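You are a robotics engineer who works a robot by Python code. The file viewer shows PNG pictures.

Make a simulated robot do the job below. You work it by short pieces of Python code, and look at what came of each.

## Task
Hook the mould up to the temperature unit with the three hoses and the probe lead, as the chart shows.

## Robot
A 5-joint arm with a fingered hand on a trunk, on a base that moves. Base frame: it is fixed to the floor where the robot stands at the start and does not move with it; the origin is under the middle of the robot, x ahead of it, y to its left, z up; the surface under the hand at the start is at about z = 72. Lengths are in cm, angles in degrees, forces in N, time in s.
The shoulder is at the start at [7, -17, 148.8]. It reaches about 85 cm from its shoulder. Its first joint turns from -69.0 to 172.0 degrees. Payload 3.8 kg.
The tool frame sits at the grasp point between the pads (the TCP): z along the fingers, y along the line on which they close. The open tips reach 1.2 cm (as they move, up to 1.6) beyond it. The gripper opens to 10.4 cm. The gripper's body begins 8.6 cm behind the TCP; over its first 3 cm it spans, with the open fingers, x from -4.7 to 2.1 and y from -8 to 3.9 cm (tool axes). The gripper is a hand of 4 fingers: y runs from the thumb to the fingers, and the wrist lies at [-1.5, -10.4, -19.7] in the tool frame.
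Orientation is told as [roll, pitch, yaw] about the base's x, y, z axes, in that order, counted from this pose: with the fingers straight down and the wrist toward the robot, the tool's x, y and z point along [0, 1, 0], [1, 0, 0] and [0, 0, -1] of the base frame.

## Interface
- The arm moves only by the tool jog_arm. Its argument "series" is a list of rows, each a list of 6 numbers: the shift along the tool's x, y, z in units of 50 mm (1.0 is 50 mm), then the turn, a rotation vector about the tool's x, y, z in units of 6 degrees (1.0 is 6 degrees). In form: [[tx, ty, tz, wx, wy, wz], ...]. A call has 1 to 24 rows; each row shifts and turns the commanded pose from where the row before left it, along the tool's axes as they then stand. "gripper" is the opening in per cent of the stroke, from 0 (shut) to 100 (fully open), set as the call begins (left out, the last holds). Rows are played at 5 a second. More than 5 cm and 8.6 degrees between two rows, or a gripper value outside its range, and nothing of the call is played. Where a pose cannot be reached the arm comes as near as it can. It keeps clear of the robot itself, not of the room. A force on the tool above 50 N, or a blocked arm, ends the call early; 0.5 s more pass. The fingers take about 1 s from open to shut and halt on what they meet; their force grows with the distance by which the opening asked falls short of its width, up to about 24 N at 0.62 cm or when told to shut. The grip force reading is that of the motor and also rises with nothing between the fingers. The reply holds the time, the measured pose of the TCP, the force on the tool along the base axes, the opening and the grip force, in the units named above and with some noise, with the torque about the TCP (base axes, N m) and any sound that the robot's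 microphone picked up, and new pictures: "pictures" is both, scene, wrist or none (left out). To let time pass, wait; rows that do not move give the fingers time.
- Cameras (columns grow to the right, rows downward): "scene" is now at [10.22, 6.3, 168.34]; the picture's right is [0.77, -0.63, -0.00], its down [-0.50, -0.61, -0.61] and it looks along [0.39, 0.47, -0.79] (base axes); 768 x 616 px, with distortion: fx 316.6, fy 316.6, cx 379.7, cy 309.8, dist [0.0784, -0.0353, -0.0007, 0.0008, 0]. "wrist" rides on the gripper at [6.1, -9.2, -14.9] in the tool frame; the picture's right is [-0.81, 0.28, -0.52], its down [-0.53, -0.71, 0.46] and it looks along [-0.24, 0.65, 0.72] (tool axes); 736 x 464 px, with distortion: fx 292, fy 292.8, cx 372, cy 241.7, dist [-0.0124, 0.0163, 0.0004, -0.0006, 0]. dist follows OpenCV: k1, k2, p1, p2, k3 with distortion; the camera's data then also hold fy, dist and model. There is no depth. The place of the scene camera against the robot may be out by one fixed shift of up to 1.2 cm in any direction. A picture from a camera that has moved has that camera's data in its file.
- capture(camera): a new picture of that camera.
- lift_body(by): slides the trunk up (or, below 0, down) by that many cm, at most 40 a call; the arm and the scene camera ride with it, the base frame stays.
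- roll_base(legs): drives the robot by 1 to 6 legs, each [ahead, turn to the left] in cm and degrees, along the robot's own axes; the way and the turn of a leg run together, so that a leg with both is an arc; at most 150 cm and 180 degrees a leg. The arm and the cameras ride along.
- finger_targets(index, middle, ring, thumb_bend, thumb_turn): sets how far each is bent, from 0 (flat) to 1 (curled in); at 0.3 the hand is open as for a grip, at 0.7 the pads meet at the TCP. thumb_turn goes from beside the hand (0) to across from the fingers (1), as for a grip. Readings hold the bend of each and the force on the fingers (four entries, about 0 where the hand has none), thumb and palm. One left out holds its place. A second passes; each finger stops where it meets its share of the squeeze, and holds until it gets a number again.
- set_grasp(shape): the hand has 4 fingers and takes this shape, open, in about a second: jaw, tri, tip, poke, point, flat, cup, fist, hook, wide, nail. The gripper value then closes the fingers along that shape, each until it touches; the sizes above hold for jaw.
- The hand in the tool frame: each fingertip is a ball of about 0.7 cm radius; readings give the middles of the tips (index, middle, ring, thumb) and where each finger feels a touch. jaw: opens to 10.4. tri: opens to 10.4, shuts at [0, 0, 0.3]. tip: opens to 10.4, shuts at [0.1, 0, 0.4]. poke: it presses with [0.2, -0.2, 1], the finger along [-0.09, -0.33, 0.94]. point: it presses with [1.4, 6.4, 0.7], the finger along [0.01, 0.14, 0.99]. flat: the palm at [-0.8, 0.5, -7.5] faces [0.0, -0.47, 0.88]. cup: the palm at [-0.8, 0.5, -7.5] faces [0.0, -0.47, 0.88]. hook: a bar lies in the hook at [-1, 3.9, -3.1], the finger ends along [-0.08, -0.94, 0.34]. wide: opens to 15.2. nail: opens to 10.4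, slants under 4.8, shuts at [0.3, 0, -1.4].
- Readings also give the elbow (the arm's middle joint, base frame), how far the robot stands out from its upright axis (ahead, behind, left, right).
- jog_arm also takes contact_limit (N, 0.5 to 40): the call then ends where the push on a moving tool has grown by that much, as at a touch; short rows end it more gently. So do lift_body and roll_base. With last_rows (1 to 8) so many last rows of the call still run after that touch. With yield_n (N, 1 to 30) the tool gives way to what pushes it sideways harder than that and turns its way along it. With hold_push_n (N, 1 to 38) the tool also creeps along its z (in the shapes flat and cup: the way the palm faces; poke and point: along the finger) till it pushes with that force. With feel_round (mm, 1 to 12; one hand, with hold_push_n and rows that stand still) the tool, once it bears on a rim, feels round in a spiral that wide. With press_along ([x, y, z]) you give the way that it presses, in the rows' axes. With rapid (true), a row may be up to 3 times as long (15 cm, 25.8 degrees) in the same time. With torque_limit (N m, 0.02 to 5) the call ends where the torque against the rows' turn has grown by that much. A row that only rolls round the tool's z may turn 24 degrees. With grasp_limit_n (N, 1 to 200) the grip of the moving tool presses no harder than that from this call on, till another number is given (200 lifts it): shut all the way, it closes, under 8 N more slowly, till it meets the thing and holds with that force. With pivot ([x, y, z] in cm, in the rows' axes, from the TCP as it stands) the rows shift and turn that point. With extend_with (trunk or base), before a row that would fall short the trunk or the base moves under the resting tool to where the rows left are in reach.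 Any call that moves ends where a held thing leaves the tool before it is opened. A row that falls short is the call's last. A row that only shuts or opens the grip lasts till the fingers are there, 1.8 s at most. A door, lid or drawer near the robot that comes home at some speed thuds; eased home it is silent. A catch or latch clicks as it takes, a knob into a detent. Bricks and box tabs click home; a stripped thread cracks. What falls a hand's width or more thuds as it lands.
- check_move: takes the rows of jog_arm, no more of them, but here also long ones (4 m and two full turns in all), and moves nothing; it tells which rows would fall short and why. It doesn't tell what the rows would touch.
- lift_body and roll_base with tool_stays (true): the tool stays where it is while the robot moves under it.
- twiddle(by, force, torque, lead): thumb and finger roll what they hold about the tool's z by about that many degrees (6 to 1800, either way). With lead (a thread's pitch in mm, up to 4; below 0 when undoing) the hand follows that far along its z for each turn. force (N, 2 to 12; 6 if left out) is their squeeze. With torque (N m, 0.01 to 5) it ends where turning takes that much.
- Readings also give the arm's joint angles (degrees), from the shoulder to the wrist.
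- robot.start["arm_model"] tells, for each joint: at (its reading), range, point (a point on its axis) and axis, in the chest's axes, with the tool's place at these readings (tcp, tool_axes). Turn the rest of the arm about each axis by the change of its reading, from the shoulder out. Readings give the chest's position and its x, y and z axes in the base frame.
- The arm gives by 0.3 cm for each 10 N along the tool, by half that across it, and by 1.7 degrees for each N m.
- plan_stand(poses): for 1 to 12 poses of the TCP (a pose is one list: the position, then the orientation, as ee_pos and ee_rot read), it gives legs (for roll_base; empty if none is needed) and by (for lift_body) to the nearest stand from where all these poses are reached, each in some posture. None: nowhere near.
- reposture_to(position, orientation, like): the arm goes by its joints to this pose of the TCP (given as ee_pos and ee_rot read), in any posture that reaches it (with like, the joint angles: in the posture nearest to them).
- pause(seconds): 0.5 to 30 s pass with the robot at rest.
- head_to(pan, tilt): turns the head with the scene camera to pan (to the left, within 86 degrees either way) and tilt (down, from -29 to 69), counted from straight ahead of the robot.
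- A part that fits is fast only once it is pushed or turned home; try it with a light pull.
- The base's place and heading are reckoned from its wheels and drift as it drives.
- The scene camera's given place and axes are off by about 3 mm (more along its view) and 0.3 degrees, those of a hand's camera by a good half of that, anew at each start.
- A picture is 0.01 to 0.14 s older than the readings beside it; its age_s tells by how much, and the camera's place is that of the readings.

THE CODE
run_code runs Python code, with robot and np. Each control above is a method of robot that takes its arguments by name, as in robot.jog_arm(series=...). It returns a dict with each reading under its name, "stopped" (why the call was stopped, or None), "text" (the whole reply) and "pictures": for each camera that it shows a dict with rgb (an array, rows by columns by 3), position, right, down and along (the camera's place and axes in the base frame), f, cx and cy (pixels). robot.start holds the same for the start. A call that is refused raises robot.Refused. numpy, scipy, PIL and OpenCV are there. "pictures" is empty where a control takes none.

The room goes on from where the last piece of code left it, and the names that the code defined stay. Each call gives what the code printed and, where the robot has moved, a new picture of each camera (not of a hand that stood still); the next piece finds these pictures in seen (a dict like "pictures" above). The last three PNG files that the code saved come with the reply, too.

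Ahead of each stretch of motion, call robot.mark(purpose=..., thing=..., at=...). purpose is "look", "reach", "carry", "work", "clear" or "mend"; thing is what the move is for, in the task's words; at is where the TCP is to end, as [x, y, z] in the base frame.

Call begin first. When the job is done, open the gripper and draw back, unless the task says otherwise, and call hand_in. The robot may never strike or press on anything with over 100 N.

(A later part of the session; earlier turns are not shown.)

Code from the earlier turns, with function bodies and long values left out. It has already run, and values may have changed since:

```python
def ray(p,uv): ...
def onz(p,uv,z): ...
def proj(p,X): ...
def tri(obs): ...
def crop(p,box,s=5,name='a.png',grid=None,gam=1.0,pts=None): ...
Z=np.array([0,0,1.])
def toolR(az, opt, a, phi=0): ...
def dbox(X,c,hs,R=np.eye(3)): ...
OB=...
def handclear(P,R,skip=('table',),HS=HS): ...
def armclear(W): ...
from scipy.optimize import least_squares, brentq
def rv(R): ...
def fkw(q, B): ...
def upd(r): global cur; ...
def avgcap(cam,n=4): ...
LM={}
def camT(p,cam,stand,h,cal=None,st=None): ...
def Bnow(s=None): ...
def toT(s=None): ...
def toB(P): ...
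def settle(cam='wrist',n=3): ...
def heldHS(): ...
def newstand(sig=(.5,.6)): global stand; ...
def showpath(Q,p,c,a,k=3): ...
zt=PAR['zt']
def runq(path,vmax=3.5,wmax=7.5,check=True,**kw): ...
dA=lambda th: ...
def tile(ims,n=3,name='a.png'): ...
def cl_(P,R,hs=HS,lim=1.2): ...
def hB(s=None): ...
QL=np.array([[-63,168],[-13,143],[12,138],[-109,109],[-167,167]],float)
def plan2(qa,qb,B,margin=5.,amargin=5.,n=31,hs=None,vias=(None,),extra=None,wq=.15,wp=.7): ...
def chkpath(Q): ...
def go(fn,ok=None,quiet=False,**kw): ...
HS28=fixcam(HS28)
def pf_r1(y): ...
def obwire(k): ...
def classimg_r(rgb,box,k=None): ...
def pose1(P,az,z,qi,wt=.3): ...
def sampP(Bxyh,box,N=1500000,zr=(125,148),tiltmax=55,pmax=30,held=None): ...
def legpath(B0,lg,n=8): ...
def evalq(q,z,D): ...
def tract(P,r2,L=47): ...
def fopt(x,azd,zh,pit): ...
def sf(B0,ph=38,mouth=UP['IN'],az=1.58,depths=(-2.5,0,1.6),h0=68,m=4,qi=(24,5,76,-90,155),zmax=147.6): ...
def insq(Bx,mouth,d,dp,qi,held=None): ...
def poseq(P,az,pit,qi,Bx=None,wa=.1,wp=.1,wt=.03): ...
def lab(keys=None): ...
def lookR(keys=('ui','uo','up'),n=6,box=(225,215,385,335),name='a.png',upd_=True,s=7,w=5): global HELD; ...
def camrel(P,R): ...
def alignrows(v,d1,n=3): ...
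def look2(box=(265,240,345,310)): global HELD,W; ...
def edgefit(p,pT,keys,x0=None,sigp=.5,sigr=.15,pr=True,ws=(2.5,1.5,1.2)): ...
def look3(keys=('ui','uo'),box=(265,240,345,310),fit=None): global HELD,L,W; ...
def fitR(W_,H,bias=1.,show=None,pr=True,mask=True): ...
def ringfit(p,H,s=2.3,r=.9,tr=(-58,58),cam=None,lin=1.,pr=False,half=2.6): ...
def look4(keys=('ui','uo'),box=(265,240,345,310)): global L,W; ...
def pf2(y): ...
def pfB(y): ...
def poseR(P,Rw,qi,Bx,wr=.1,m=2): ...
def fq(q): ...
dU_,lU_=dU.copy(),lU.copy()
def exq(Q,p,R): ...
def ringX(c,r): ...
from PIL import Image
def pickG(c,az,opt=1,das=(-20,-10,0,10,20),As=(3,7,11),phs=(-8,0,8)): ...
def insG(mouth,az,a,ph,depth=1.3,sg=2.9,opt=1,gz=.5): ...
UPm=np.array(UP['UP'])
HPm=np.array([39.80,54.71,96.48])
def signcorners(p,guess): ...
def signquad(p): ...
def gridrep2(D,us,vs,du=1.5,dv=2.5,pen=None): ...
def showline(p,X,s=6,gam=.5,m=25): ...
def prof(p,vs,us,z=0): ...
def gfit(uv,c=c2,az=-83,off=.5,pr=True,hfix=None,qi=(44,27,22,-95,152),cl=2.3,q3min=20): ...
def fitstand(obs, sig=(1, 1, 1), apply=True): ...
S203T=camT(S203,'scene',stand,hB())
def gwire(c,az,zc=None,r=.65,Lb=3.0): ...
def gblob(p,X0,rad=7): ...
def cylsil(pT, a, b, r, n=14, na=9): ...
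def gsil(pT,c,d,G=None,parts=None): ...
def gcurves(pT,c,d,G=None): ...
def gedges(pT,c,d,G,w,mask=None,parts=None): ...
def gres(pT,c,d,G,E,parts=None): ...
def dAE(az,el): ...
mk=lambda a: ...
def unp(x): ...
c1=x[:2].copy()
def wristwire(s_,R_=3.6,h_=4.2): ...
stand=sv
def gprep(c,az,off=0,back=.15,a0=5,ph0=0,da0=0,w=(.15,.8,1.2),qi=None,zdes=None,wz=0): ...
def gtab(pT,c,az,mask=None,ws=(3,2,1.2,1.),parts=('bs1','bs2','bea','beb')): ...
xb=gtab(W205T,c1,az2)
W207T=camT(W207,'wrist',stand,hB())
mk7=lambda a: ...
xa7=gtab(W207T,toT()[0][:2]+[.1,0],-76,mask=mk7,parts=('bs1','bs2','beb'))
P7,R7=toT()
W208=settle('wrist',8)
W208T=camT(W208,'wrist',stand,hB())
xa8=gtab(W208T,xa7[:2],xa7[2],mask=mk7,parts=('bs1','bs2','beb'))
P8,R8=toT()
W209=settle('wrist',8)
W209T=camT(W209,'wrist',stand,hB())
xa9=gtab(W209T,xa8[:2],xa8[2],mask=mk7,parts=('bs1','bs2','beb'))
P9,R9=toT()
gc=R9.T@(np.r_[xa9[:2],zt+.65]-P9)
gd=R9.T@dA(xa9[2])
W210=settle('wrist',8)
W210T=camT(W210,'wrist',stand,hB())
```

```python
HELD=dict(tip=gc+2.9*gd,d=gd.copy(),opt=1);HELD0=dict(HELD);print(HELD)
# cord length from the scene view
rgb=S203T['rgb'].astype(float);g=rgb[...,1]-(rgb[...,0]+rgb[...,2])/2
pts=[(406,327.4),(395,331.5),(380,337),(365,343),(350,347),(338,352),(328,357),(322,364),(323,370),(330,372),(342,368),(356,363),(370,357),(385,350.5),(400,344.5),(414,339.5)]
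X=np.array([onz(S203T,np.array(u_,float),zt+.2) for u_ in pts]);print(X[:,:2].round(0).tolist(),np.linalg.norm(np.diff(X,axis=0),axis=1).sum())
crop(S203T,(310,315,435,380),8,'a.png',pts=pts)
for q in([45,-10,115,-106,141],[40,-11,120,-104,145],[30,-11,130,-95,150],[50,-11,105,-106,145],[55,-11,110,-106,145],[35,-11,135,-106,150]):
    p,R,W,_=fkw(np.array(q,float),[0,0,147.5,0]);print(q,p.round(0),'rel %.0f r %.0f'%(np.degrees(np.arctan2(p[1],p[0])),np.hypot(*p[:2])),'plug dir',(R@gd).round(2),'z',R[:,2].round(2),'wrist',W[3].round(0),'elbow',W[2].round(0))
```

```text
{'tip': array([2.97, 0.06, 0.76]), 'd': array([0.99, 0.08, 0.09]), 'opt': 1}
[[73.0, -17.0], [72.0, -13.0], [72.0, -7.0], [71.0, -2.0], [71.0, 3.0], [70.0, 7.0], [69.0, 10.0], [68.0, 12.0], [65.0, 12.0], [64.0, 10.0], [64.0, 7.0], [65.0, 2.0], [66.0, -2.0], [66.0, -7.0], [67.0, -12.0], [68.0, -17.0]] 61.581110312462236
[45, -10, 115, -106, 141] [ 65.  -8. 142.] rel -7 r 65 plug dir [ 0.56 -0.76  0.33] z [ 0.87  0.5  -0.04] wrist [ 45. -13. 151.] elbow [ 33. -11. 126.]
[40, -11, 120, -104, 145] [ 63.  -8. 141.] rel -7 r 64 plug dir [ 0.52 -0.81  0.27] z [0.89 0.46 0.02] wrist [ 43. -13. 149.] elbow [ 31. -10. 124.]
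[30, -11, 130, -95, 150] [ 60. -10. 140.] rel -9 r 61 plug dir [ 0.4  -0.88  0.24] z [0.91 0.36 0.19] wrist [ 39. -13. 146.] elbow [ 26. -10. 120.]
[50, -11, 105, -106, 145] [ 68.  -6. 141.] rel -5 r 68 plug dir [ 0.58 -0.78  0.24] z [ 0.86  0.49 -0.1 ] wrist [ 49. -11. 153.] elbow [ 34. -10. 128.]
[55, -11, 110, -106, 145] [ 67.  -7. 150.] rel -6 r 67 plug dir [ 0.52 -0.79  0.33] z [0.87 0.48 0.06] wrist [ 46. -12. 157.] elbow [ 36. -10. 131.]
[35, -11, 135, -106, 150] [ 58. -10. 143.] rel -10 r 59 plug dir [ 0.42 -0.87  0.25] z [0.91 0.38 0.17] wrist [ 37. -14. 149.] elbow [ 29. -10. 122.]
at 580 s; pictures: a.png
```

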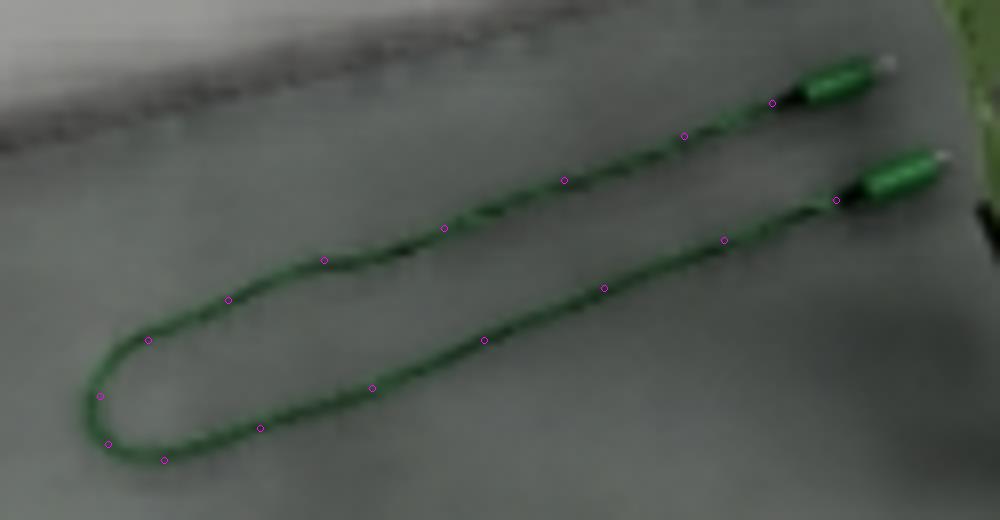

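```python
OB['plugB']=(np.array([35.,51.7,89.]),np.array([5,1,1.4]),np.eye(3))
def ffit(c,az,uv,pr=True,qi=(22,19,51,-105,160),a0=4):
    def f(x):
        Rw=toolR(az+x[7],1,x[8],x[9]);P=np.r_[c,zt+1.2];p,R,W,_=fkw(x[:5],[uv[0],uv[1],x[5],x[6]])
        return np.r_[20*(p-P),400*rv(R@Rw.T),.2*x[7],.8*(x[8]-a0),1.2*x[9],3*np.clip(QL[:,0]+1.5-x[:5],0,None),3*np.clip(x[:5]-QL[:,1]+1.5,0,None),3*max(0,x[5]-145),
          5*max(0,2-armclear(W[None])[0]),5*max(0,1.5-handclear(p,R,('table','foot'),HS28))]
    s=least_squares(f,np.r_[qi,140,55,0,a0,0]);x=s.x;p,R,W,_=fkw(x[:5],[uv[0],uv[1],x[5],x[6]])
    if pr: print(np.round(c),az,np.round(uv),'q',x[:5].round(0),'z %.1f h %.1f da %.1f a %.1f phi %.1f'%tuple(x[5:]),'arm %.1f hand %.1f'%(armclear(W[None])[0],handclear(p,R,('table','foot'),HS28)),'cost %.1f'%s.cost)
    return s.cost,x
for uv in((-26,34),(-26,27),(-30,27),(-22,28)):
    print(uv)
    for c in((23,33),(28,30),(33,28)):
        print('  ',c,[(az,round(ffit(c,az,uv,False)[0],1)) for az in(-10,-20,-30,-40,-50,-60)])
for uv in((-26,34),(-26,27),(-30,27),(-22,28)):
    for nm,m,az,ph in(('unit',UPm,1.58,0),('P',HPm,0,20)):
        def f(x):
            e=[[5*max(0,x[0]-147.5)]]
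            for k,dp in enumerate((-5,1.4)):
                q=x[2+5*k:7+5*k];p,R,W,_=fkw(q,[uv[0],uv[1],x[0],x[1]]);d=dA(az);z=R[:,2]-d*(R[:,2]@d);phi=np.degrees(np.arctan2(z@np.cross(Z,d),-z[2]))
                e+=[20*(p+R@HELD['tip']-m-d*dp),400*(R@HELD['d']-d),[.15*(phi-ph)*(1 if k else .3)],.5*np.clip(QL[:,0]+6-q,0,None),.5*np.clip(q-QL[:,1]+6,0,None),[max(0,3-armclear(W[None])[0]),4*max(0,.7-handclear(p,R,('table','foot','probe'),HS28))]]
            return np.concatenate(e)
        s=least_squares(f,np.r_[143,85 if nm=='unit' else 55,np.tile([30,15,55,-90,150],2)]);x=s.x
        p,R,W,_=fkw(x[7:],[uv[0],uv[1],x[0],x[1]]);d=dA(az);z=R[:,2]-d*(R[:,2]@d)
        print(uv,nm,'z %.1f h %.1f'%tuple(x[:2]),x[2:7].round(0),x[7:].round(0),'phi %.0f'%np.degrees(np.arctan2(z@np.cross(Z,d),-z[2])),'cost %.1f'%s.cost,cl_(p,R,HS28,1.5))
```

```text
(-26, 34)
   (23, 33) [(-10, 1.2), (-20, 5.3), (-30, 12.0), (-40, 21.2), (-50, 16.6), (-60, 18.6)]
   (28, 30) [(-10, 0.0), (-20, 0.0), (-30, 0.0), (-40, 1.4), (-50, 0.0), (-60, 1.9)]
   (33, 28) [(-10, 2.0), (-20, 7.5), (-30, 16.4), (-40, 28.7), (-50, 24.8), (-60, 32.3)]
(-26, 27)
   (23, 33) [(-10, 3.9), (-20, 21.8), (-30, 16.1), (-40, 13.9), (-50, 15.4), (-60, 20.6)]
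   (28, 30) [(-10, 0.0), (-20, 0.0), (-30, 0.0), (-40, 1.1), (-50, 2.9), (-60, 6.7)]
   (33, 28) [(-10, 2.0), (-20, 7.5), (-30, 16.4), (-40, 21.0), (-50, 44.3), (-60, 63.2)]
(-30, 27)
   (23, 33) [(-10, 0.1), (-20, 1.0), (-30, 0.2), (-40, 0.1), (-50, 2.5), (-60, 8.5)]
   (28, 30) [(-10, 0.0), (-20, 0.0), (-30, 0.0), (-40, 1.1), (-50, 0.6), (-60, 3.4)]
   (33, 28) [(-10, 2.0), (-20, 24.2), (-30, 131.0), (-40, 21.0), (-50, 24.8), (-60, 32.3)]
(-22, 28)
   (23, 33) [(-10, 7.5), (-20, 15.8), (-30, 26.9), (-40, 40.9), (-50, 55.9), (-60, 59.1)]
   (28, 30) [(-10, 1.5), (-20, 5.7), (-30, 12.4), (-40, 10.2), (-50, 10.0), (-60, 13.7)]
   (33, 28) [(-10, 2.0), (-20, 7.5), (-30, 20.8), (-40, 21.0), (-50, 44.3), (-60, 63.2)]
(-26, 34) unit z 147.5 h 92.4 [  35.   19.   35. -104.  163.] [ 42.  24.  18. -91. 157.] phi 5 cost 0.7 {'unit': (0.8, [1.1, 3.7, -3.1])}
(-26, 34) P z 147.5 h 53.9 [  21.   17.   74. -103.  135.] [ 32.  20.  55. -95. 130.] phi 21 cost 0.0 {'mould': (0.8, [1.1, 3.7, -3.1]), 'probe': (0.7, [0.9, 2.2, 0.4])}
(-26, 27) unit z 142.1 h 92.8 [  42.   19.   34. -104.  162.] [ 50.  25.  17. -92. 157.] phi 12 cost 2.1 {'unit': (0.8, [1.1, 3.7, -3.1])}
(-26, 27) P z 146.9 h 61.1 [  27.   18.   65. -103.  139.] [ 38.  22.  44. -92. 134.] phi 20 cost 0.0 {'mould': (0.8, [1.1, 3.7, -3.1]), 'probe': (0.7, [0.9, 2.2, 0.4])}
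(-30, 27) unit z 139.4 h 91.8 [  45.   22.   34. -106.  158.] [ 52.  28.  17. -92. 153.] phi 13 cost 3.4 {'unit': (0.5, [6.2, -9.4, -15.4])}
(-30, 27) P z 144.4 h 62.2 [  34.   22.   57. -103.  136.] [ 46.  25.  32. -88. 130.] phi 20 cost 0.0 {'mould': (0.8, [1.1, 3.7, -3.1]), 'probe': (0.7, [0.9, 2.2, 0.4])}
(-22, 28) unit z 144.4 h 95.2 [  41.   17.   32. -105.  166.] [ 47.  23.  17. -93. 160.] phi 7 cost 4.0 {'unit': (0.8, [1.1, 3.7, -3.1])}
(-22, 28) P z 147.5 h 57.6 [  20.   14.   77. -103.  141.] [ 30.  17.  59. -97. 136.] phi 23 cost 0.1 {'mould': (0.8, [1.1, 3.7, -3.1]), 'probe': (0.6, [0.9, 2.2, 0.4])}
at 580 s; pictures: none, as the robot has not moved
```

```python
hs=heldHS();B0=Bnow();B0[2]=147.5
def trail(P,r0,L=64.5,k=.92):
    r=np.array(r0[:2],float);out=[]
    for p in P:
        h=k*np.sqrt(max(L*L-(p[2]-86)**2,25));e=r-p[:2];n=np.linalg.norm(e)
        if n>h: r=p[:2]+e*h/n
        out.append(r.copy())
    return np.array(out)
def cordclear(P,T):
    ts=np.linspace(0,1,25)[None,:,None];A=np.c_[T,np.full(len(T),86.)][:,None];X=A+(P[:,None]-A)*ts;X[...,2]-=(14*ts*(1-ts))[...,0];X[...,2]=np.maximum(X[...,2],85.5)
    return {k:round(dbox(X,*OB[k]).min(),1) for k in('chart','braceL','plateR','plugD','hoseD')}
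def sim(qc,lg,L=64.5,pr=True):
    Dp=legpath(B0,lg,12);P,RR,c,a=evalq(np.array(qc,float),B0[2],Dp)
    P0=np.linspace([66,-20,97],P[0],12);PP=np.vstack([P0,P]);T=trail(PP,c1,L);e=T[-1]-PP[-1,:2]
    v42=np.interp(42.5,T[::-1,0],T[::-1,1])
    if pr: print(lg,'base',Dp[12::12].round(0).tolist(),'\n   hand',P[::12].round(0).tolist(),'cl %.1f %.1f'%(c.min(),a.min()),'\n   plug',T[11::12].round(0).tolist(),'az %.0f'%np.degrees(np.arctan2(e[1],e[0])),'v at foot %.1f'%v42,cordclear(PP,T),'leg %.0f'%np.hypot(Dp[:,0]-20.7,Dp[:,1]+30).min())
    return T,PP,Dp
qc=[36,-11,122,-104,145];print(fkw(np.array(qc,float),B0)[0])
for lg in([[0,15],[-40,28],[0,25]],[[-42,40],[0,28]],[[-8,22],[-36,18],[0,26]],[[0,22],[-42,20],[0,25]],[[0,30],[-42,15],[0,25]]): sim(qc,lg)
```

```text
[ 73.54  26.81 137.78]
[[0, 15], [-40, 28], [0, 25]] base [[12.0, 16.0, 32.0], [-16.0, -13.0, 60.0], [-16.0, -13.0, 85.0]] 
   hand [[74.0, 27.0, 138.0], [69.0, 42.0, 138.0], [22.0, 37.0, 138.0], [-2.0, 49.0, 138.0]] cl 5.1 2.6 
   plug [[73.0, -9.0], [72.0, 6.0], [58.0, 23.0], [32.0, 34.0]] az -23 v at foot 29.5 {'chart': 8.9, 'braceL': 14.3, 'plateR': 4.3, 'plugD': 4.9, 'hoseD': 4.2} leg 40
[[-42, 40], [0, 28]] base [[-21.0, -9.0, 57.0], [-21.0, -9.0, 85.0]] 
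   hand [[74.0, 27.0, 138.0], [19.0, 39.0, 138.0], [-8.0, 52.0, 138.0]] cl 5.1 2.7 
   plug [[73.0, -9.0], [54.0, 20.0], [26.0, 36.0]] az -26 v at foot 26.4 {'chart': 7.6, 'braceL': 11.2, 'plateR': 6.6, 'plugD': 6.4, 'hoseD': 5.3} leg 46
[[-8, 22], [-36, 18], [0, 26]] base [[5.0, 12.0, 39.0], [-19.0, -15.0, 57.0], [-19.0, -15.0, 83.0]] 
   hand [[74.0, 27.0, 138.0], [58.0, 45.0, 138.0], [21.0, 33.0, 138.0], [-4.0, 46.0, 138.0]] cl 5.1 2.6 
   plug [[73.0, -9.0], [70.0, 10.0], [57.0, 22.0], [31.0, 32.0]] az -22 v at foot 27.3 {'chart': 6.1, 'braceL': 12.2, 'plateR': 6.4, 'plugD': 7.2, 'hoseD': 6.5} leg 41
[[0, 22], [-42, 20], [0, 25]] base [[12.0, 16.0, 39.0], [-15.0, -16.0, 59.0], [-15.0, -16.0, 84.0]] 
   hand [[74.0, 27.0, 138.0], [65.0, 49.0, 138.0], [23.0, 34.0, 138.0], [-1.0, 45.0, 138.0]] cl 5.1 3.1 
   plug [[73.0, -9.0], [71.0, 12.0], [60.0, 23.0], [34.0, 32.0]] az -20 v at foot 29.0 {'chart': 7.2, 'braceL': 13.8, 'plateR': 4.9, 'plugD': 6.0, 'hoseD': 5.6} leg 38
[[0, 30], [-42, 15], [0, 25]] base [[12.0, 16.0, 47.0], [-12.0, -18.0, 62.0], [-12.0, -18.0, 87.0]] 
   hand [[74.0, 27.0, 138.0], [60.0, 56.0, 138.0], [24.0, 33.0, 138.0], [-1.0, 44.0, 138.0]] cl 5.1 3.4 
   plug [[73.0, -9.0], [70.0, 20.0], [61.0, 26.0], [35.0, 33.0]] az -16 v at foot 30.9 {'chart': 8.4, 'braceL': 15.7, 'plateR': 2.2, 'plugD': 5.1, 'hoseD': 5.0} leg 35
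at 580 s; pictures: none, as the robot has not moved
```

```python
qc=np.array([36,-11,122,-104,145.])
Q,p,c,a=plan2(cur.q,qc,B0,margin=4.5,amargin=3,hs=hs);showpath(Q,p,c,a,2)
W=np.array([fkw(q,B0)[2] for q in Q]);print('wrist u',(W[:,3,0]+3.4).round(1)[::2]);print('elbow',W[::4,2].round(0).tolist())
for lg in([[-47,32],[0,26]],[[-46,35],[0,22]],[[-45,36],[0,24]],[[-44,34],[0,27]]): sim(qc,lg)
```

```text
[  42.   30.   25. -102.  152.] [ 66.6 -20.2  96.9] hand 1.8 arm 1.3
    [  38.   28.   31. -103.  155.] [ 65.8 -19.1  95.5] hand 2.8 arm 2.3
    [  34.   26.   36. -105.  158.] [ 65.  -17.1  94.2] hand 3.9 arm 3.4
    [  31.   23.   41. -106.  160.] [ 64.4 -13.7  92.8] hand 4.7 arm 4.2
    [  30.   18.   44. -107.  163.] [64.2 -8.8 91.7] hand 5.1 arm 3.8
    [  31.   13.   46. -107.  164.] [64.6 -2.4 91.3] hand 4.6 arm 3.1
    [  32.    8.   49. -108.  166.] [65.6  4.9 92. ] hand 4.8 arm 2.9
    [  33.    2.   53. -108.  167.] [67.  12.5 94.3] hand 4.5 arm 3.0
    [  34.   -3.   60. -108.  167.] [68.7 19.4 98.1] hand 4.4 arm 3.1
    [  35.   -7.   68. -109.  166.] [ 70.3  24.9 103.1] hand 4.7 arm 3.2
    [  35.  -10.   79. -109.  165.] [ 71.8  28.4 109.1] hand 5.6 arm 3.1
    [  35.  -12.   89. -109.  162.] [ 73.   30.1 115.4] hand 5.7 arm 3.0
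    [  35.  -13.   99. -108.  159.] [ 73.7  30.2 121.5] hand 4.9 arm 2.9
    [  35.  -13.  108. -107.  155.] [ 74.1  29.4 127.3] hand 4.5 arm 3.0
    [  35.  -12.  115. -106.  150.] [ 74.1  28.2 132.7] hand 4.5 arm 3.2
    [  36.  -11.  122. -104.  145.] [ 73.5  26.8 137.8] hand 5.1 arm 3.6
wrist u [78.4 77.4 76.3 75.5 74.9 74.7 74.6 74.4 73.8 72.7 71.1 68.9 66.6 64.1 61.8 59.5]
elbow [[49.0, -7.0, 128.0], [47.0, -6.0, 124.0], [45.0, -3.0, 121.0], [44.0, 4.0, 120.0], [43.0, 10.0, 121.0], [42.0, 14.0, 122.0], [42.0, 15.0, 122.0], [42.0, 15.0, 122.0]]
[[-47, 32], [0, 26]] base [[-27.0, -10.0, 49.0], [-27.0, -10.0, 75.0]] 
   hand [[74.0, 27.0, 138.0], [20.0, 32.0, 138.0], [-3.0, 49.0, 138.0]] cl 5.1 2.6 
   plug [[73.0, -9.0], [55.0, 15.0], [29.0, 30.0]] az -30 v at foot 21.6 {'chart': 2.4, 'braceL': 6.9, 'plateR': 10.6, 'plugD': 10.2, 'hoseD': 9.0} leg 46
[[-46, 35], [0, 22]] base [[-25.0, -10.0, 52.0], [-25.0, -10.0, 74.0]] 
   hand [[74.0, 27.0, 138.0], [19.0, 34.0, 138.0], [-1.0, 48.0, 138.0]] cl 5.1 2.6 
   plug [[73.0, -9.0], [54.0, 17.0], [32.0, 29.0]] az -30 v at foot 22.9 {'chart': 3.9, 'braceL': 8.2, 'plateR': 9.6, 'plugD': 9.3, 'hoseD': 8.3} leg 46
[[-45, 36], [0, 24]] base [[-24.0, -10.0, 53.0], [-24.0, -10.0, 77.0]] 
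   hand [[74.0, 27.0, 138.0], [19.0, 35.0, 138.0], [-3.0, 49.0, 138.0]] cl 5.1 2.6 
   plug [[73.0, -9.0], [54.0, 17.0], [30.0, 31.0]] az -29 v at foot 23.7 {'chart': 4.7, 'braceL': 8.9, 'plateR': 8.8, 'plugD': 8.6, 'hoseD': 7.5} leg 46
[[-44, 34], [0, 27]] base [[-24.0, -9.0, 51.0], [-24.0, -9.0, 78.0]] 
   hand [[74.0, 27.0, 138.0], [21.0, 35.0, 138.0], [-3.0, 51.0, 138.0]] cl 5.1 2.7 
   plug [[73.0, -9.0], [55.0, 16.0], [29.0, 32.0]] az -30 v at foot 23.8 {'chart': 4.5, 'braceL': 8.7, 'plateR': 8.6, 'plugD': 8.2, 'hoseD': 7.0} leg 46
at 580 s; pictures: none, as the robot has not moved
```

```python
r=go('lift_body',by=round(147.5-Bnow()[2],1),quiet=True);print(Bnow(),r['touch'])
Q[0]=cur.q;print(chkpath(Q))
r=runq(Q,3.5,7.5);print(toT()[0].round(1))
W211=settle('wrist',4);W211T=camT(W211,'wrist',stand,hB())
tile([crop(W_,(305,255,395,345),7,None,grid=10,gam=.7) for W_ in(W210T,W211T)],2);
```

```text
[ 11.79  15.95 147.61  17.47] [[0.89, 0.5, 0.6], [-0.81, 0.36, 0.5], None, [-0.06, -0.8, 0.52]]
every row is in reach
rows 26
stopped None; time_s 587.2; ee_pos [66.29, 39.71, 138.06]; ee_rot [88.3, 70.3, -35.9]; force [0.1, 0.2, -1.0]; torque [-0.02, -0.03, -0.03]
finger_gap 0.68; gripper_force 6.6; finger forces [2.6, 3.2, 0.1, 0.0, 5.6, 0.0]
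fingertips [[0.88, 0.98, 0.49], [-0.83, 0.85, 0.45], [-2.54, -0.39, -6.51], [-0.05, -1.26, 0.33]]
joint angles [36.4, -10.8, 0.0, 122.2, 0.0, -104.6, 144.9]; chest position [7.65, 17.37, 147.69]; 
  >> touch: [[0.91, 0.51, 0.62], [-0.9, 0.42, 0.57], -, [-0.14, -0.87, 0.51]]
  >> joints allow a turn about the tool's z of: [0.0, 0.0]
q err [ 0.4  0.2  0.2 -0.6 -0.1]
[ 73.6  26.6 138.1]
at 588 s; pictures: scene, wrist, a.png
```

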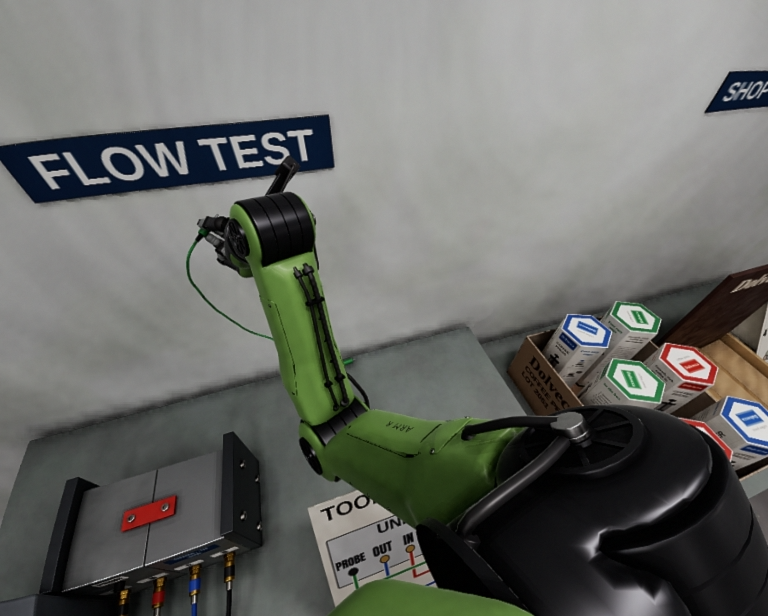

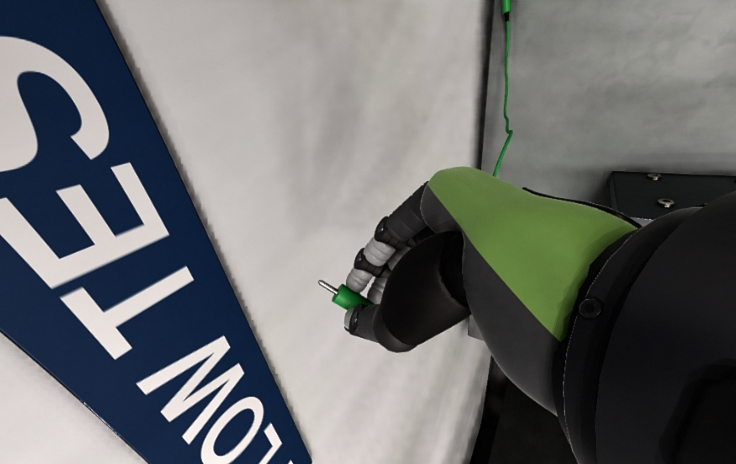

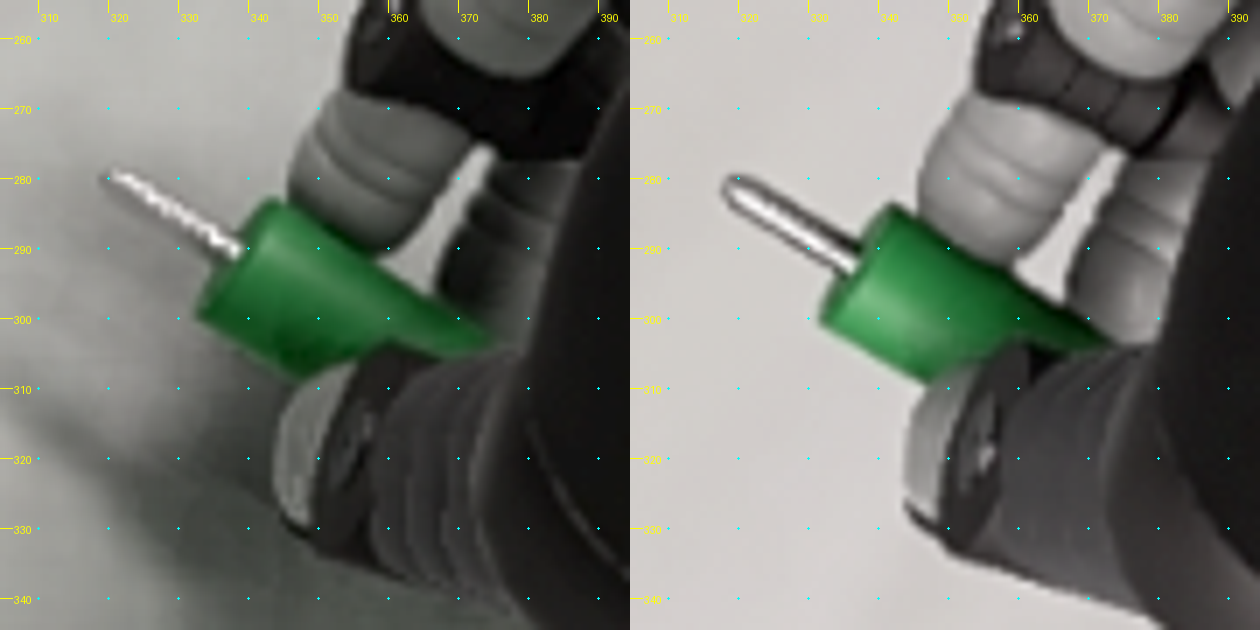

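```python
S211=avgcap('scene',4);S211T=camT(S211,'scene',stand,hB())
print(onz(S211T,np.array([348,360.]),zt+.7),onz(W211T,np.array([507,6.]),zt+.7),onz(W211T,np.array([507,20.]),zt+.7))
X,e=tri([(S211T,(348,360.)),(W211T,(507,4.))]);print(X,e)
tile([crop(S211T,(320,340,380,380),8,None,grid=10),crop(W211T,(470,0,550,180),3,None,grid=20)],2);
P=toT()[0];print(np.linalg.norm(X[:2]-P[:2]),np.linalg.norm(X-P))
```

```text
[78.26  7.73 85.81] [77.64  8.84 85.81] [77.41 10.67 85.81]
[77.44  8.27 87.02] [array([-1.4,  0.5]), array([ 0.3, -3.5])]
18.922941469849004 54.59498414313104
at 588 s; pictures: a.png
```

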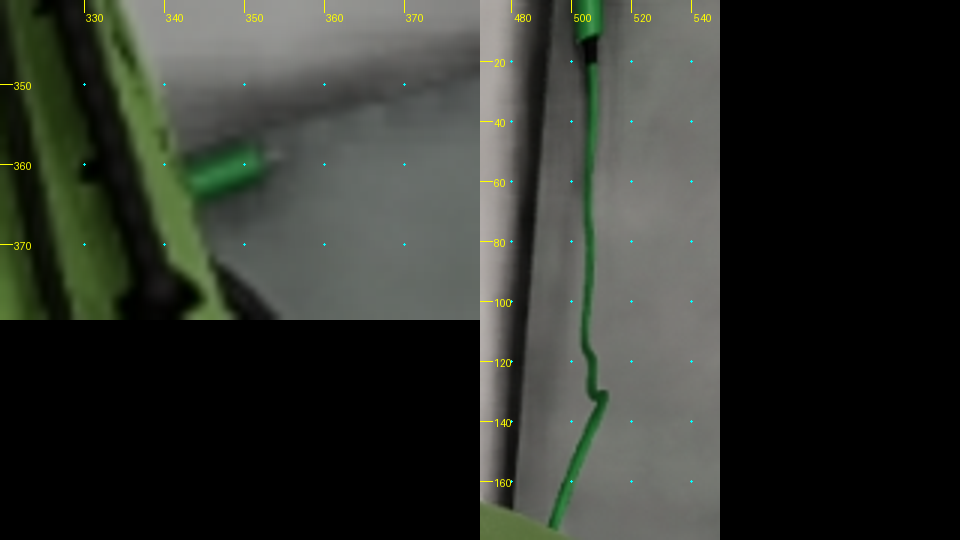

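```python
pts=[(203,232),(198,238),(191,250),(188,268),(192,283),(203,297),(220,313),(240,327),(255,333),(270,338),(343,362)]
P,R=toT();print('boot',(P+R@(gc-2.7*gd)).round(1),(R@gd).round(2))
for u_ in(73,77):
    print(u_,[ (lambda o,v:(o+v*(u_-o[0])/v[0])[1:].round(0).tolist())(*ray(S211T,np.array(p_,float))) for p_ in pts])
crop(S211T,(170,200,360,380),5,'a.png',pts=pts)
for uv in([507,60],[505,112],[510,131],[496,175]): o,v=ray(W211T,np.array(uv,float));print(uv,[(o+v*(z-o[2])/v[2]).round(1).tolist() for z in(85.4,95,105)])
```

```text
boot [ 72.2  28.8 137.7] [ 0.74 -0.62  0.26]
73 [[28.0, 138.0], [29.0, 138.0], [30.0, 136.0], [32.0, 132.0], [33.0, 129.0], [33.0, 126.0], [31.0, 121.0], [29.0, 116.0], [27.0, 113.0], [25.0, 110.0], [10.0, 94.0]]
77 [[29.0, 136.0], [30.0, 135.0], [32.0, 133.0], [34.0, 130.0], [34.0, 126.0], [34.0, 122.0], [33.0, 117.0], [31.0, 112.0], [28.0, 109.0], [26.0, 106.0], [9.0, 87.0]]
[507, 60] [[76.8, 16.3, 85.4], [75.0, 16.1, 95.0], [73.1, 15.8, 105.0]]
[505, 112] [[76.2, 24.8, 85.4], [74.5, 23.2, 95.0], [72.7, 21.6, 105.0]]
[510, 131] [[74.9, 28.2, 85.4], [73.4, 26.1, 95.0], [71.8, 24.0, 105.0]]
[496, 175] [[76.6, 37.1, 85.4], [74.8, 33.7, 95.0], [73.0, 30.1, 105.0]]
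at 588 s; pictures: a.png
```

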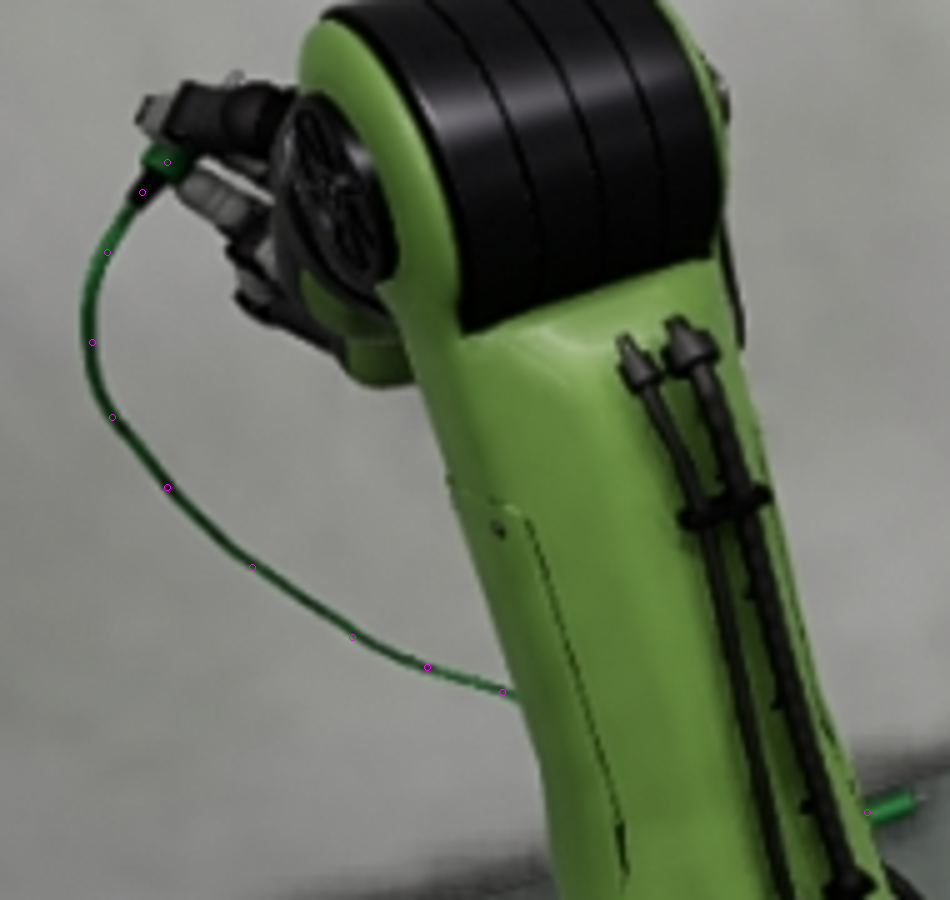

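```python
g1now=np.array([77.7,8.3]);B0=Bnow()
def sim2(lg,leash=21,q=None):
    Dp=legpath(B0,lg,12);P,RR,c,a=evalq(cur.q if q is None else q,B0[2],Dp);r=g1now.copy();T=[]
    for p in P:
        e=r-p[:2];n=np.linalg.norm(e)
        if n>leash: r=p[:2]+e*leash/n
        T.append(r.copy())
    T=np.array(T);e=T[-1]-P[-1,:2]
    print(lg,'base',Dp[12::12].round(0).tolist(),'hand',P[::12,:2].round(0).tolist(),'cl %.1f %.1f'%(c.min(),a.min()),'plug',T[12::12].round(0).tolist(),'az %.0f'%np.degrees(np.arctan2(e[1],e[0])),'v at foot %.1f'%np.interp(42.5,T[::-1,0],T[::-1,1]))
for lg in([[-46,28],[0,14]],[[-46,30],[0,12]],[[-48,30],[0,12]],[[-45,27],[0,17]]): sim2(lg)
r=go('jog_arm',series=[[0]*6],gripper=0,grasp_limit_n=3.5,quiet=True)
r=go('roll_base',legs=[[-47,29]]);newstand();print(Bnow(),toT()[0])
```

```text
[[-46, 28], [0, 14]] base [[-27.0, -8.0, 45.0], [-27.0, -8.0, 59.0]] hand [[74.0, 27.0], [22.0, 31.0], [12.0, 42.0]] cl 5.1 3.0 plug [[43.0, 28.0], [31.0, 32.0]] az -26 v at foot 27.8
[[-46, 30], [0, 12]] base [[-27.0, -8.0, 47.0], [-27.0, -8.0, 59.0]] hand [[74.0, 27.0], [22.0, 32.0], [12.0, 41.0]] cl 5.1 3.0 plug [[42.0, 29.0], [31.0, 32.0]] az -24 v at foot 28.6
[[-48, 30], [0, 12]] base [[-28.0, -9.0, 47.0], [-28.0, -9.0, 59.0]] hand [[74.0, 27.0], [20.0, 31.0], [10.0, 40.0]] cl 5.1 3.0 plug [[41.0, 28.0], [30.0, 32.0]] az -23 v at foot 28.0
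[[-45, 27], [0, 17]] base [[-27.0, -7.0, 44.0], [-27.0, -7.0, 61.0]] hand [[74.0, 27.0], [24.0, 31.0], [11.0, 44.0]] cl 5.1 3.0 plug [[44.0, 27.0], [29.0, 34.0]] az -29 v at foot 27.8
[roll_base] stopped None; time_s 592.7; ee_pos [14.84, 32.19, 138.09]; ee_rot [88.4, 70.2, -8.4]; force [0.1, -0.5, 0.3]; torque [-0.01, -0.02, 0.01]
finger_gap 0.79; gripper_force 3.1; finger forces [0.9, 2.1, 0.0, 0.1, 2.7, 0.1]
fingertips [[0.88, 0.92, 0.38], [-0.9, 0.89, 0.29], [-2.45, -0.6, -6.18], [-0.14, -1.31, 0.34]]
joint angles [36.3, -10.8, 0.0, 122.1, 0.0, -104.5, 145.0]; chest position [-26.87, -14.72, 147.63]; 
  >> touch: [[0.87, 0.49, 0.64], [-0.81, 0.38, 0.59], -, [-0.09, -0.74, 0.43]]
[-28.39  -8.59 147.63  44.82] [ 21.66  29.3  138.09]
at 593 s; pictures: scene, wrist
```

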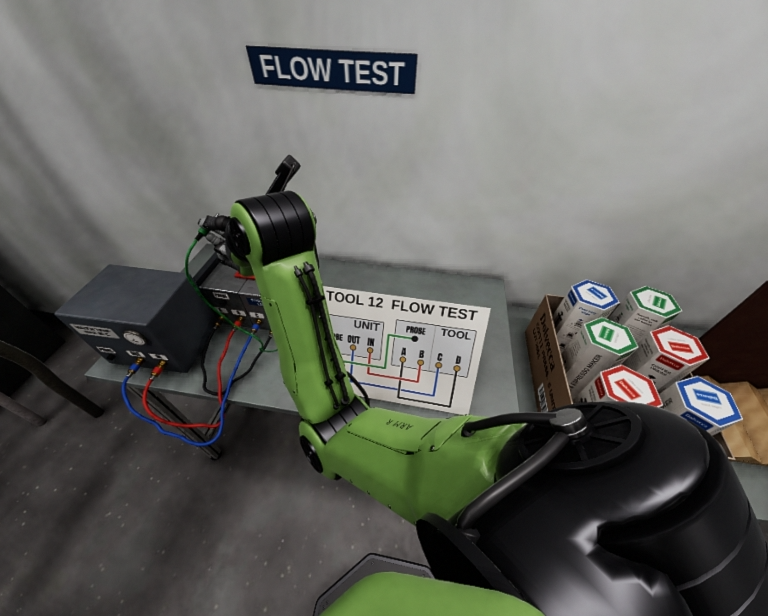

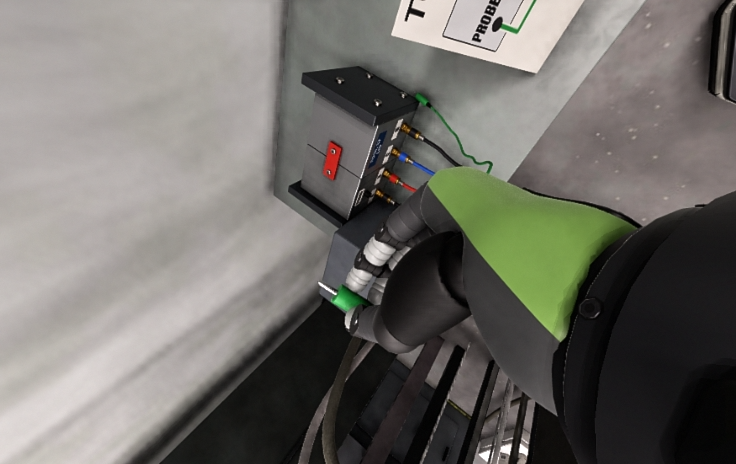

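```python
W212=settle('wrist',6);W212T=camT(W212,'wrist',stand,hB());S212=avgcap('scene',4);S212T=camT(S212,'scene',stand,hB())
ks=['mTFR','mTBR','mBFR','s1','s2','cTL','cBL']
crop(W212T,(290,20,550,200),5,'a.png',grid=20,pts=proj(W212T,[LM[k] for k in ks]))
tile([crop(W_,(305,255,395,345),7,None,grid=10,gam=.7) for W_ in(W211T,W212T)],2,'b.png');
for uv in([423,100],[435,110]): print(onz(W212T,np.array(uv,float),zt+.7))
for uv in((-26,34),(-27,30)):
    print(uv)
    for c in((25,31),(28,31),(31,32),(33,32)):
        print('  ',c,[(az,round(ffit(c,az,uv,False,qi=(22,10,60,-100,140))[0],1)) for az in(30,20,10,0,-10,-20,-30)])
ffit((30,32),10,(-26,34),qi=(22,10,60,-100,140));
```

```text
[40.75 33.52 85.81]
[37.46 34.11 85.81]
(-26, 34)
   (25, 31) [(30, 0.0), (20, 0.0), (10, 0.0), (0, 0.0), (-10, 0.0), (-20, 1.9), (-30, 10.8)]
   (28, 31) [(30, 0.0), (20, 0.0), (10, 0.0), (0, 0.0), (-10, 0.0), (-20, 0.0), (-30, 0.1)]
   (31, 32) [(30, 0.0), (20, 0.0), (10, 0.0), (0, 0.0), (-10, 0.0), (-20, 0.8), (-30, 4.0)]
   (33, 32) [(30, 0.0), (20, 0.0), (10, 0.0), (0, 0.0), (-10, 1.4), (-20, 5.5), (-30, 70.4)]
(-27, 30)
   (25, 31) [(30, 0.0), (20, 0.0), (10, 0.0), (0, 0.0), (-10, 0.1), (-20, 2.1), (-30, 4.5)]
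   (28, 31) [(30, 0.0), (20, 0.0), (10, 0.0), (0, 0.0), (-10, 0.0), (-20, 0.0), (-30, 0.0)]
   (31, 32) [(30, 0.0), (20, 0.0), (10, 0.0), (0, 0.0), (-10, 0.0), (-20, 0.8), (-30, 4.0)]
   (33, 32) [(30, 0.0), (20, 0.0), (10, 0.0), (0, 0.0), (-10, 1.4), (-20, 5.5), (-30, 71.8)]
[30 32] 10 [-26  34] q [ -2.  29.  76. -98. 132.] z 145.0 h 56.0 da 0.0 a 4.0 phi 0.0 arm 11.2 hand 2.8 cost 0.0
at 595 s; pictures: a.png, b.png
```

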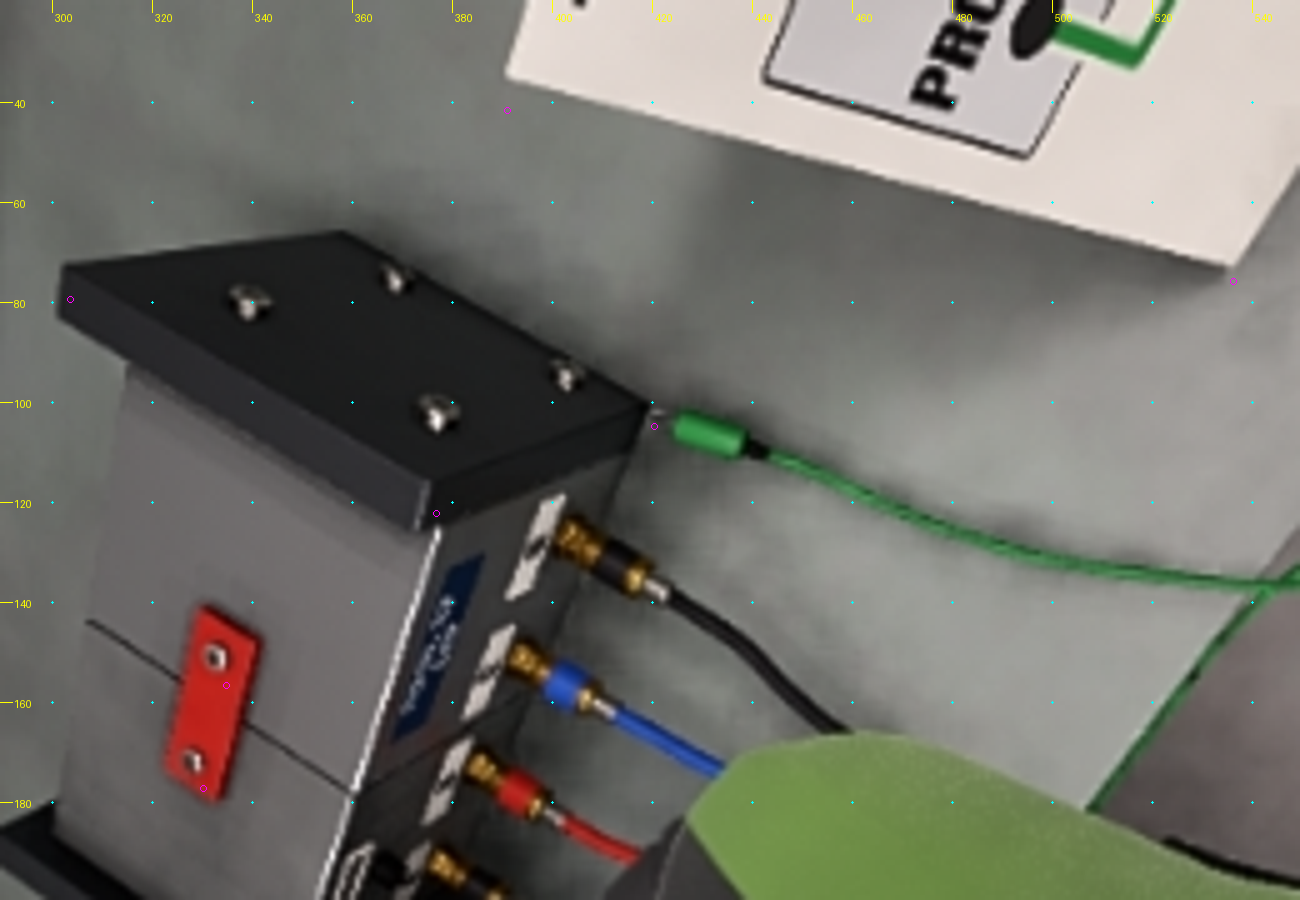

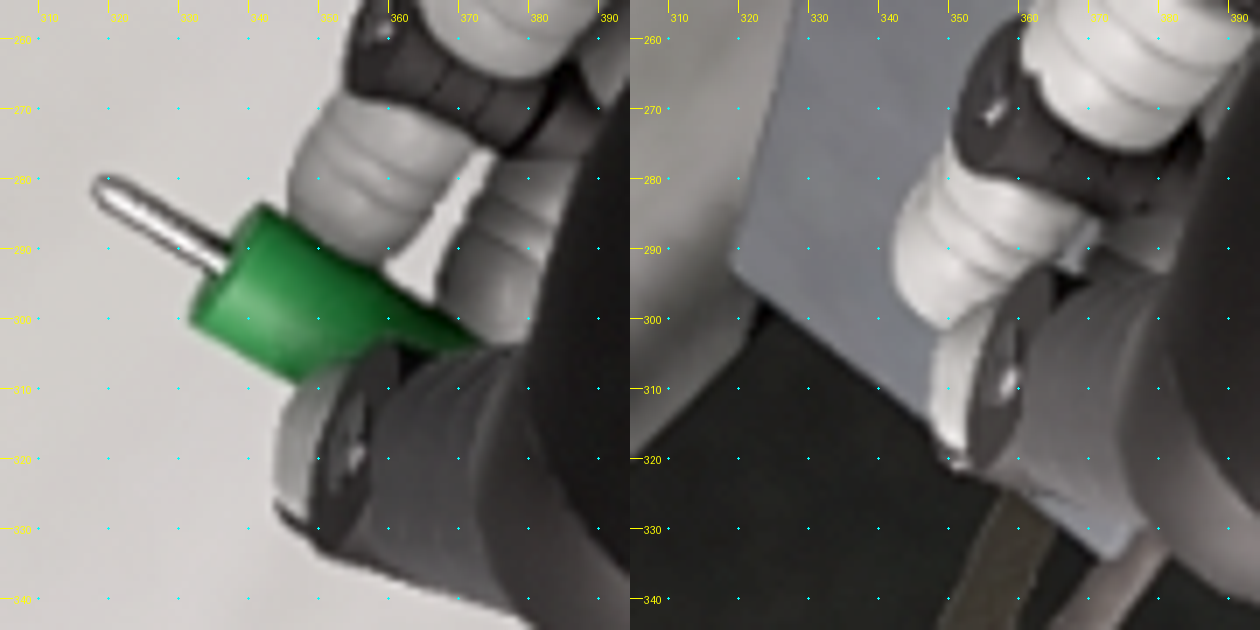

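```python
S213=avgcap('scene',4);S213T=camT(S213,'scene',stand,hB());W213=avgcap('wrist',4);W213T=camT(W213,'wrist',stand,hB())
Image.fromarray(W213['rgb']).resize((1472,928),Image.BICUBIC).save('a.png')
crop(S213T,(80,260,400,560),4,'b.png',grid=20,gam=.7)
print(np.abs(W213['rgb'].astype(int)-W212['rgb']).max(2).__gt__(40).sum())
```

```text
0
at 595 s; pictures: a.png, b.png
```

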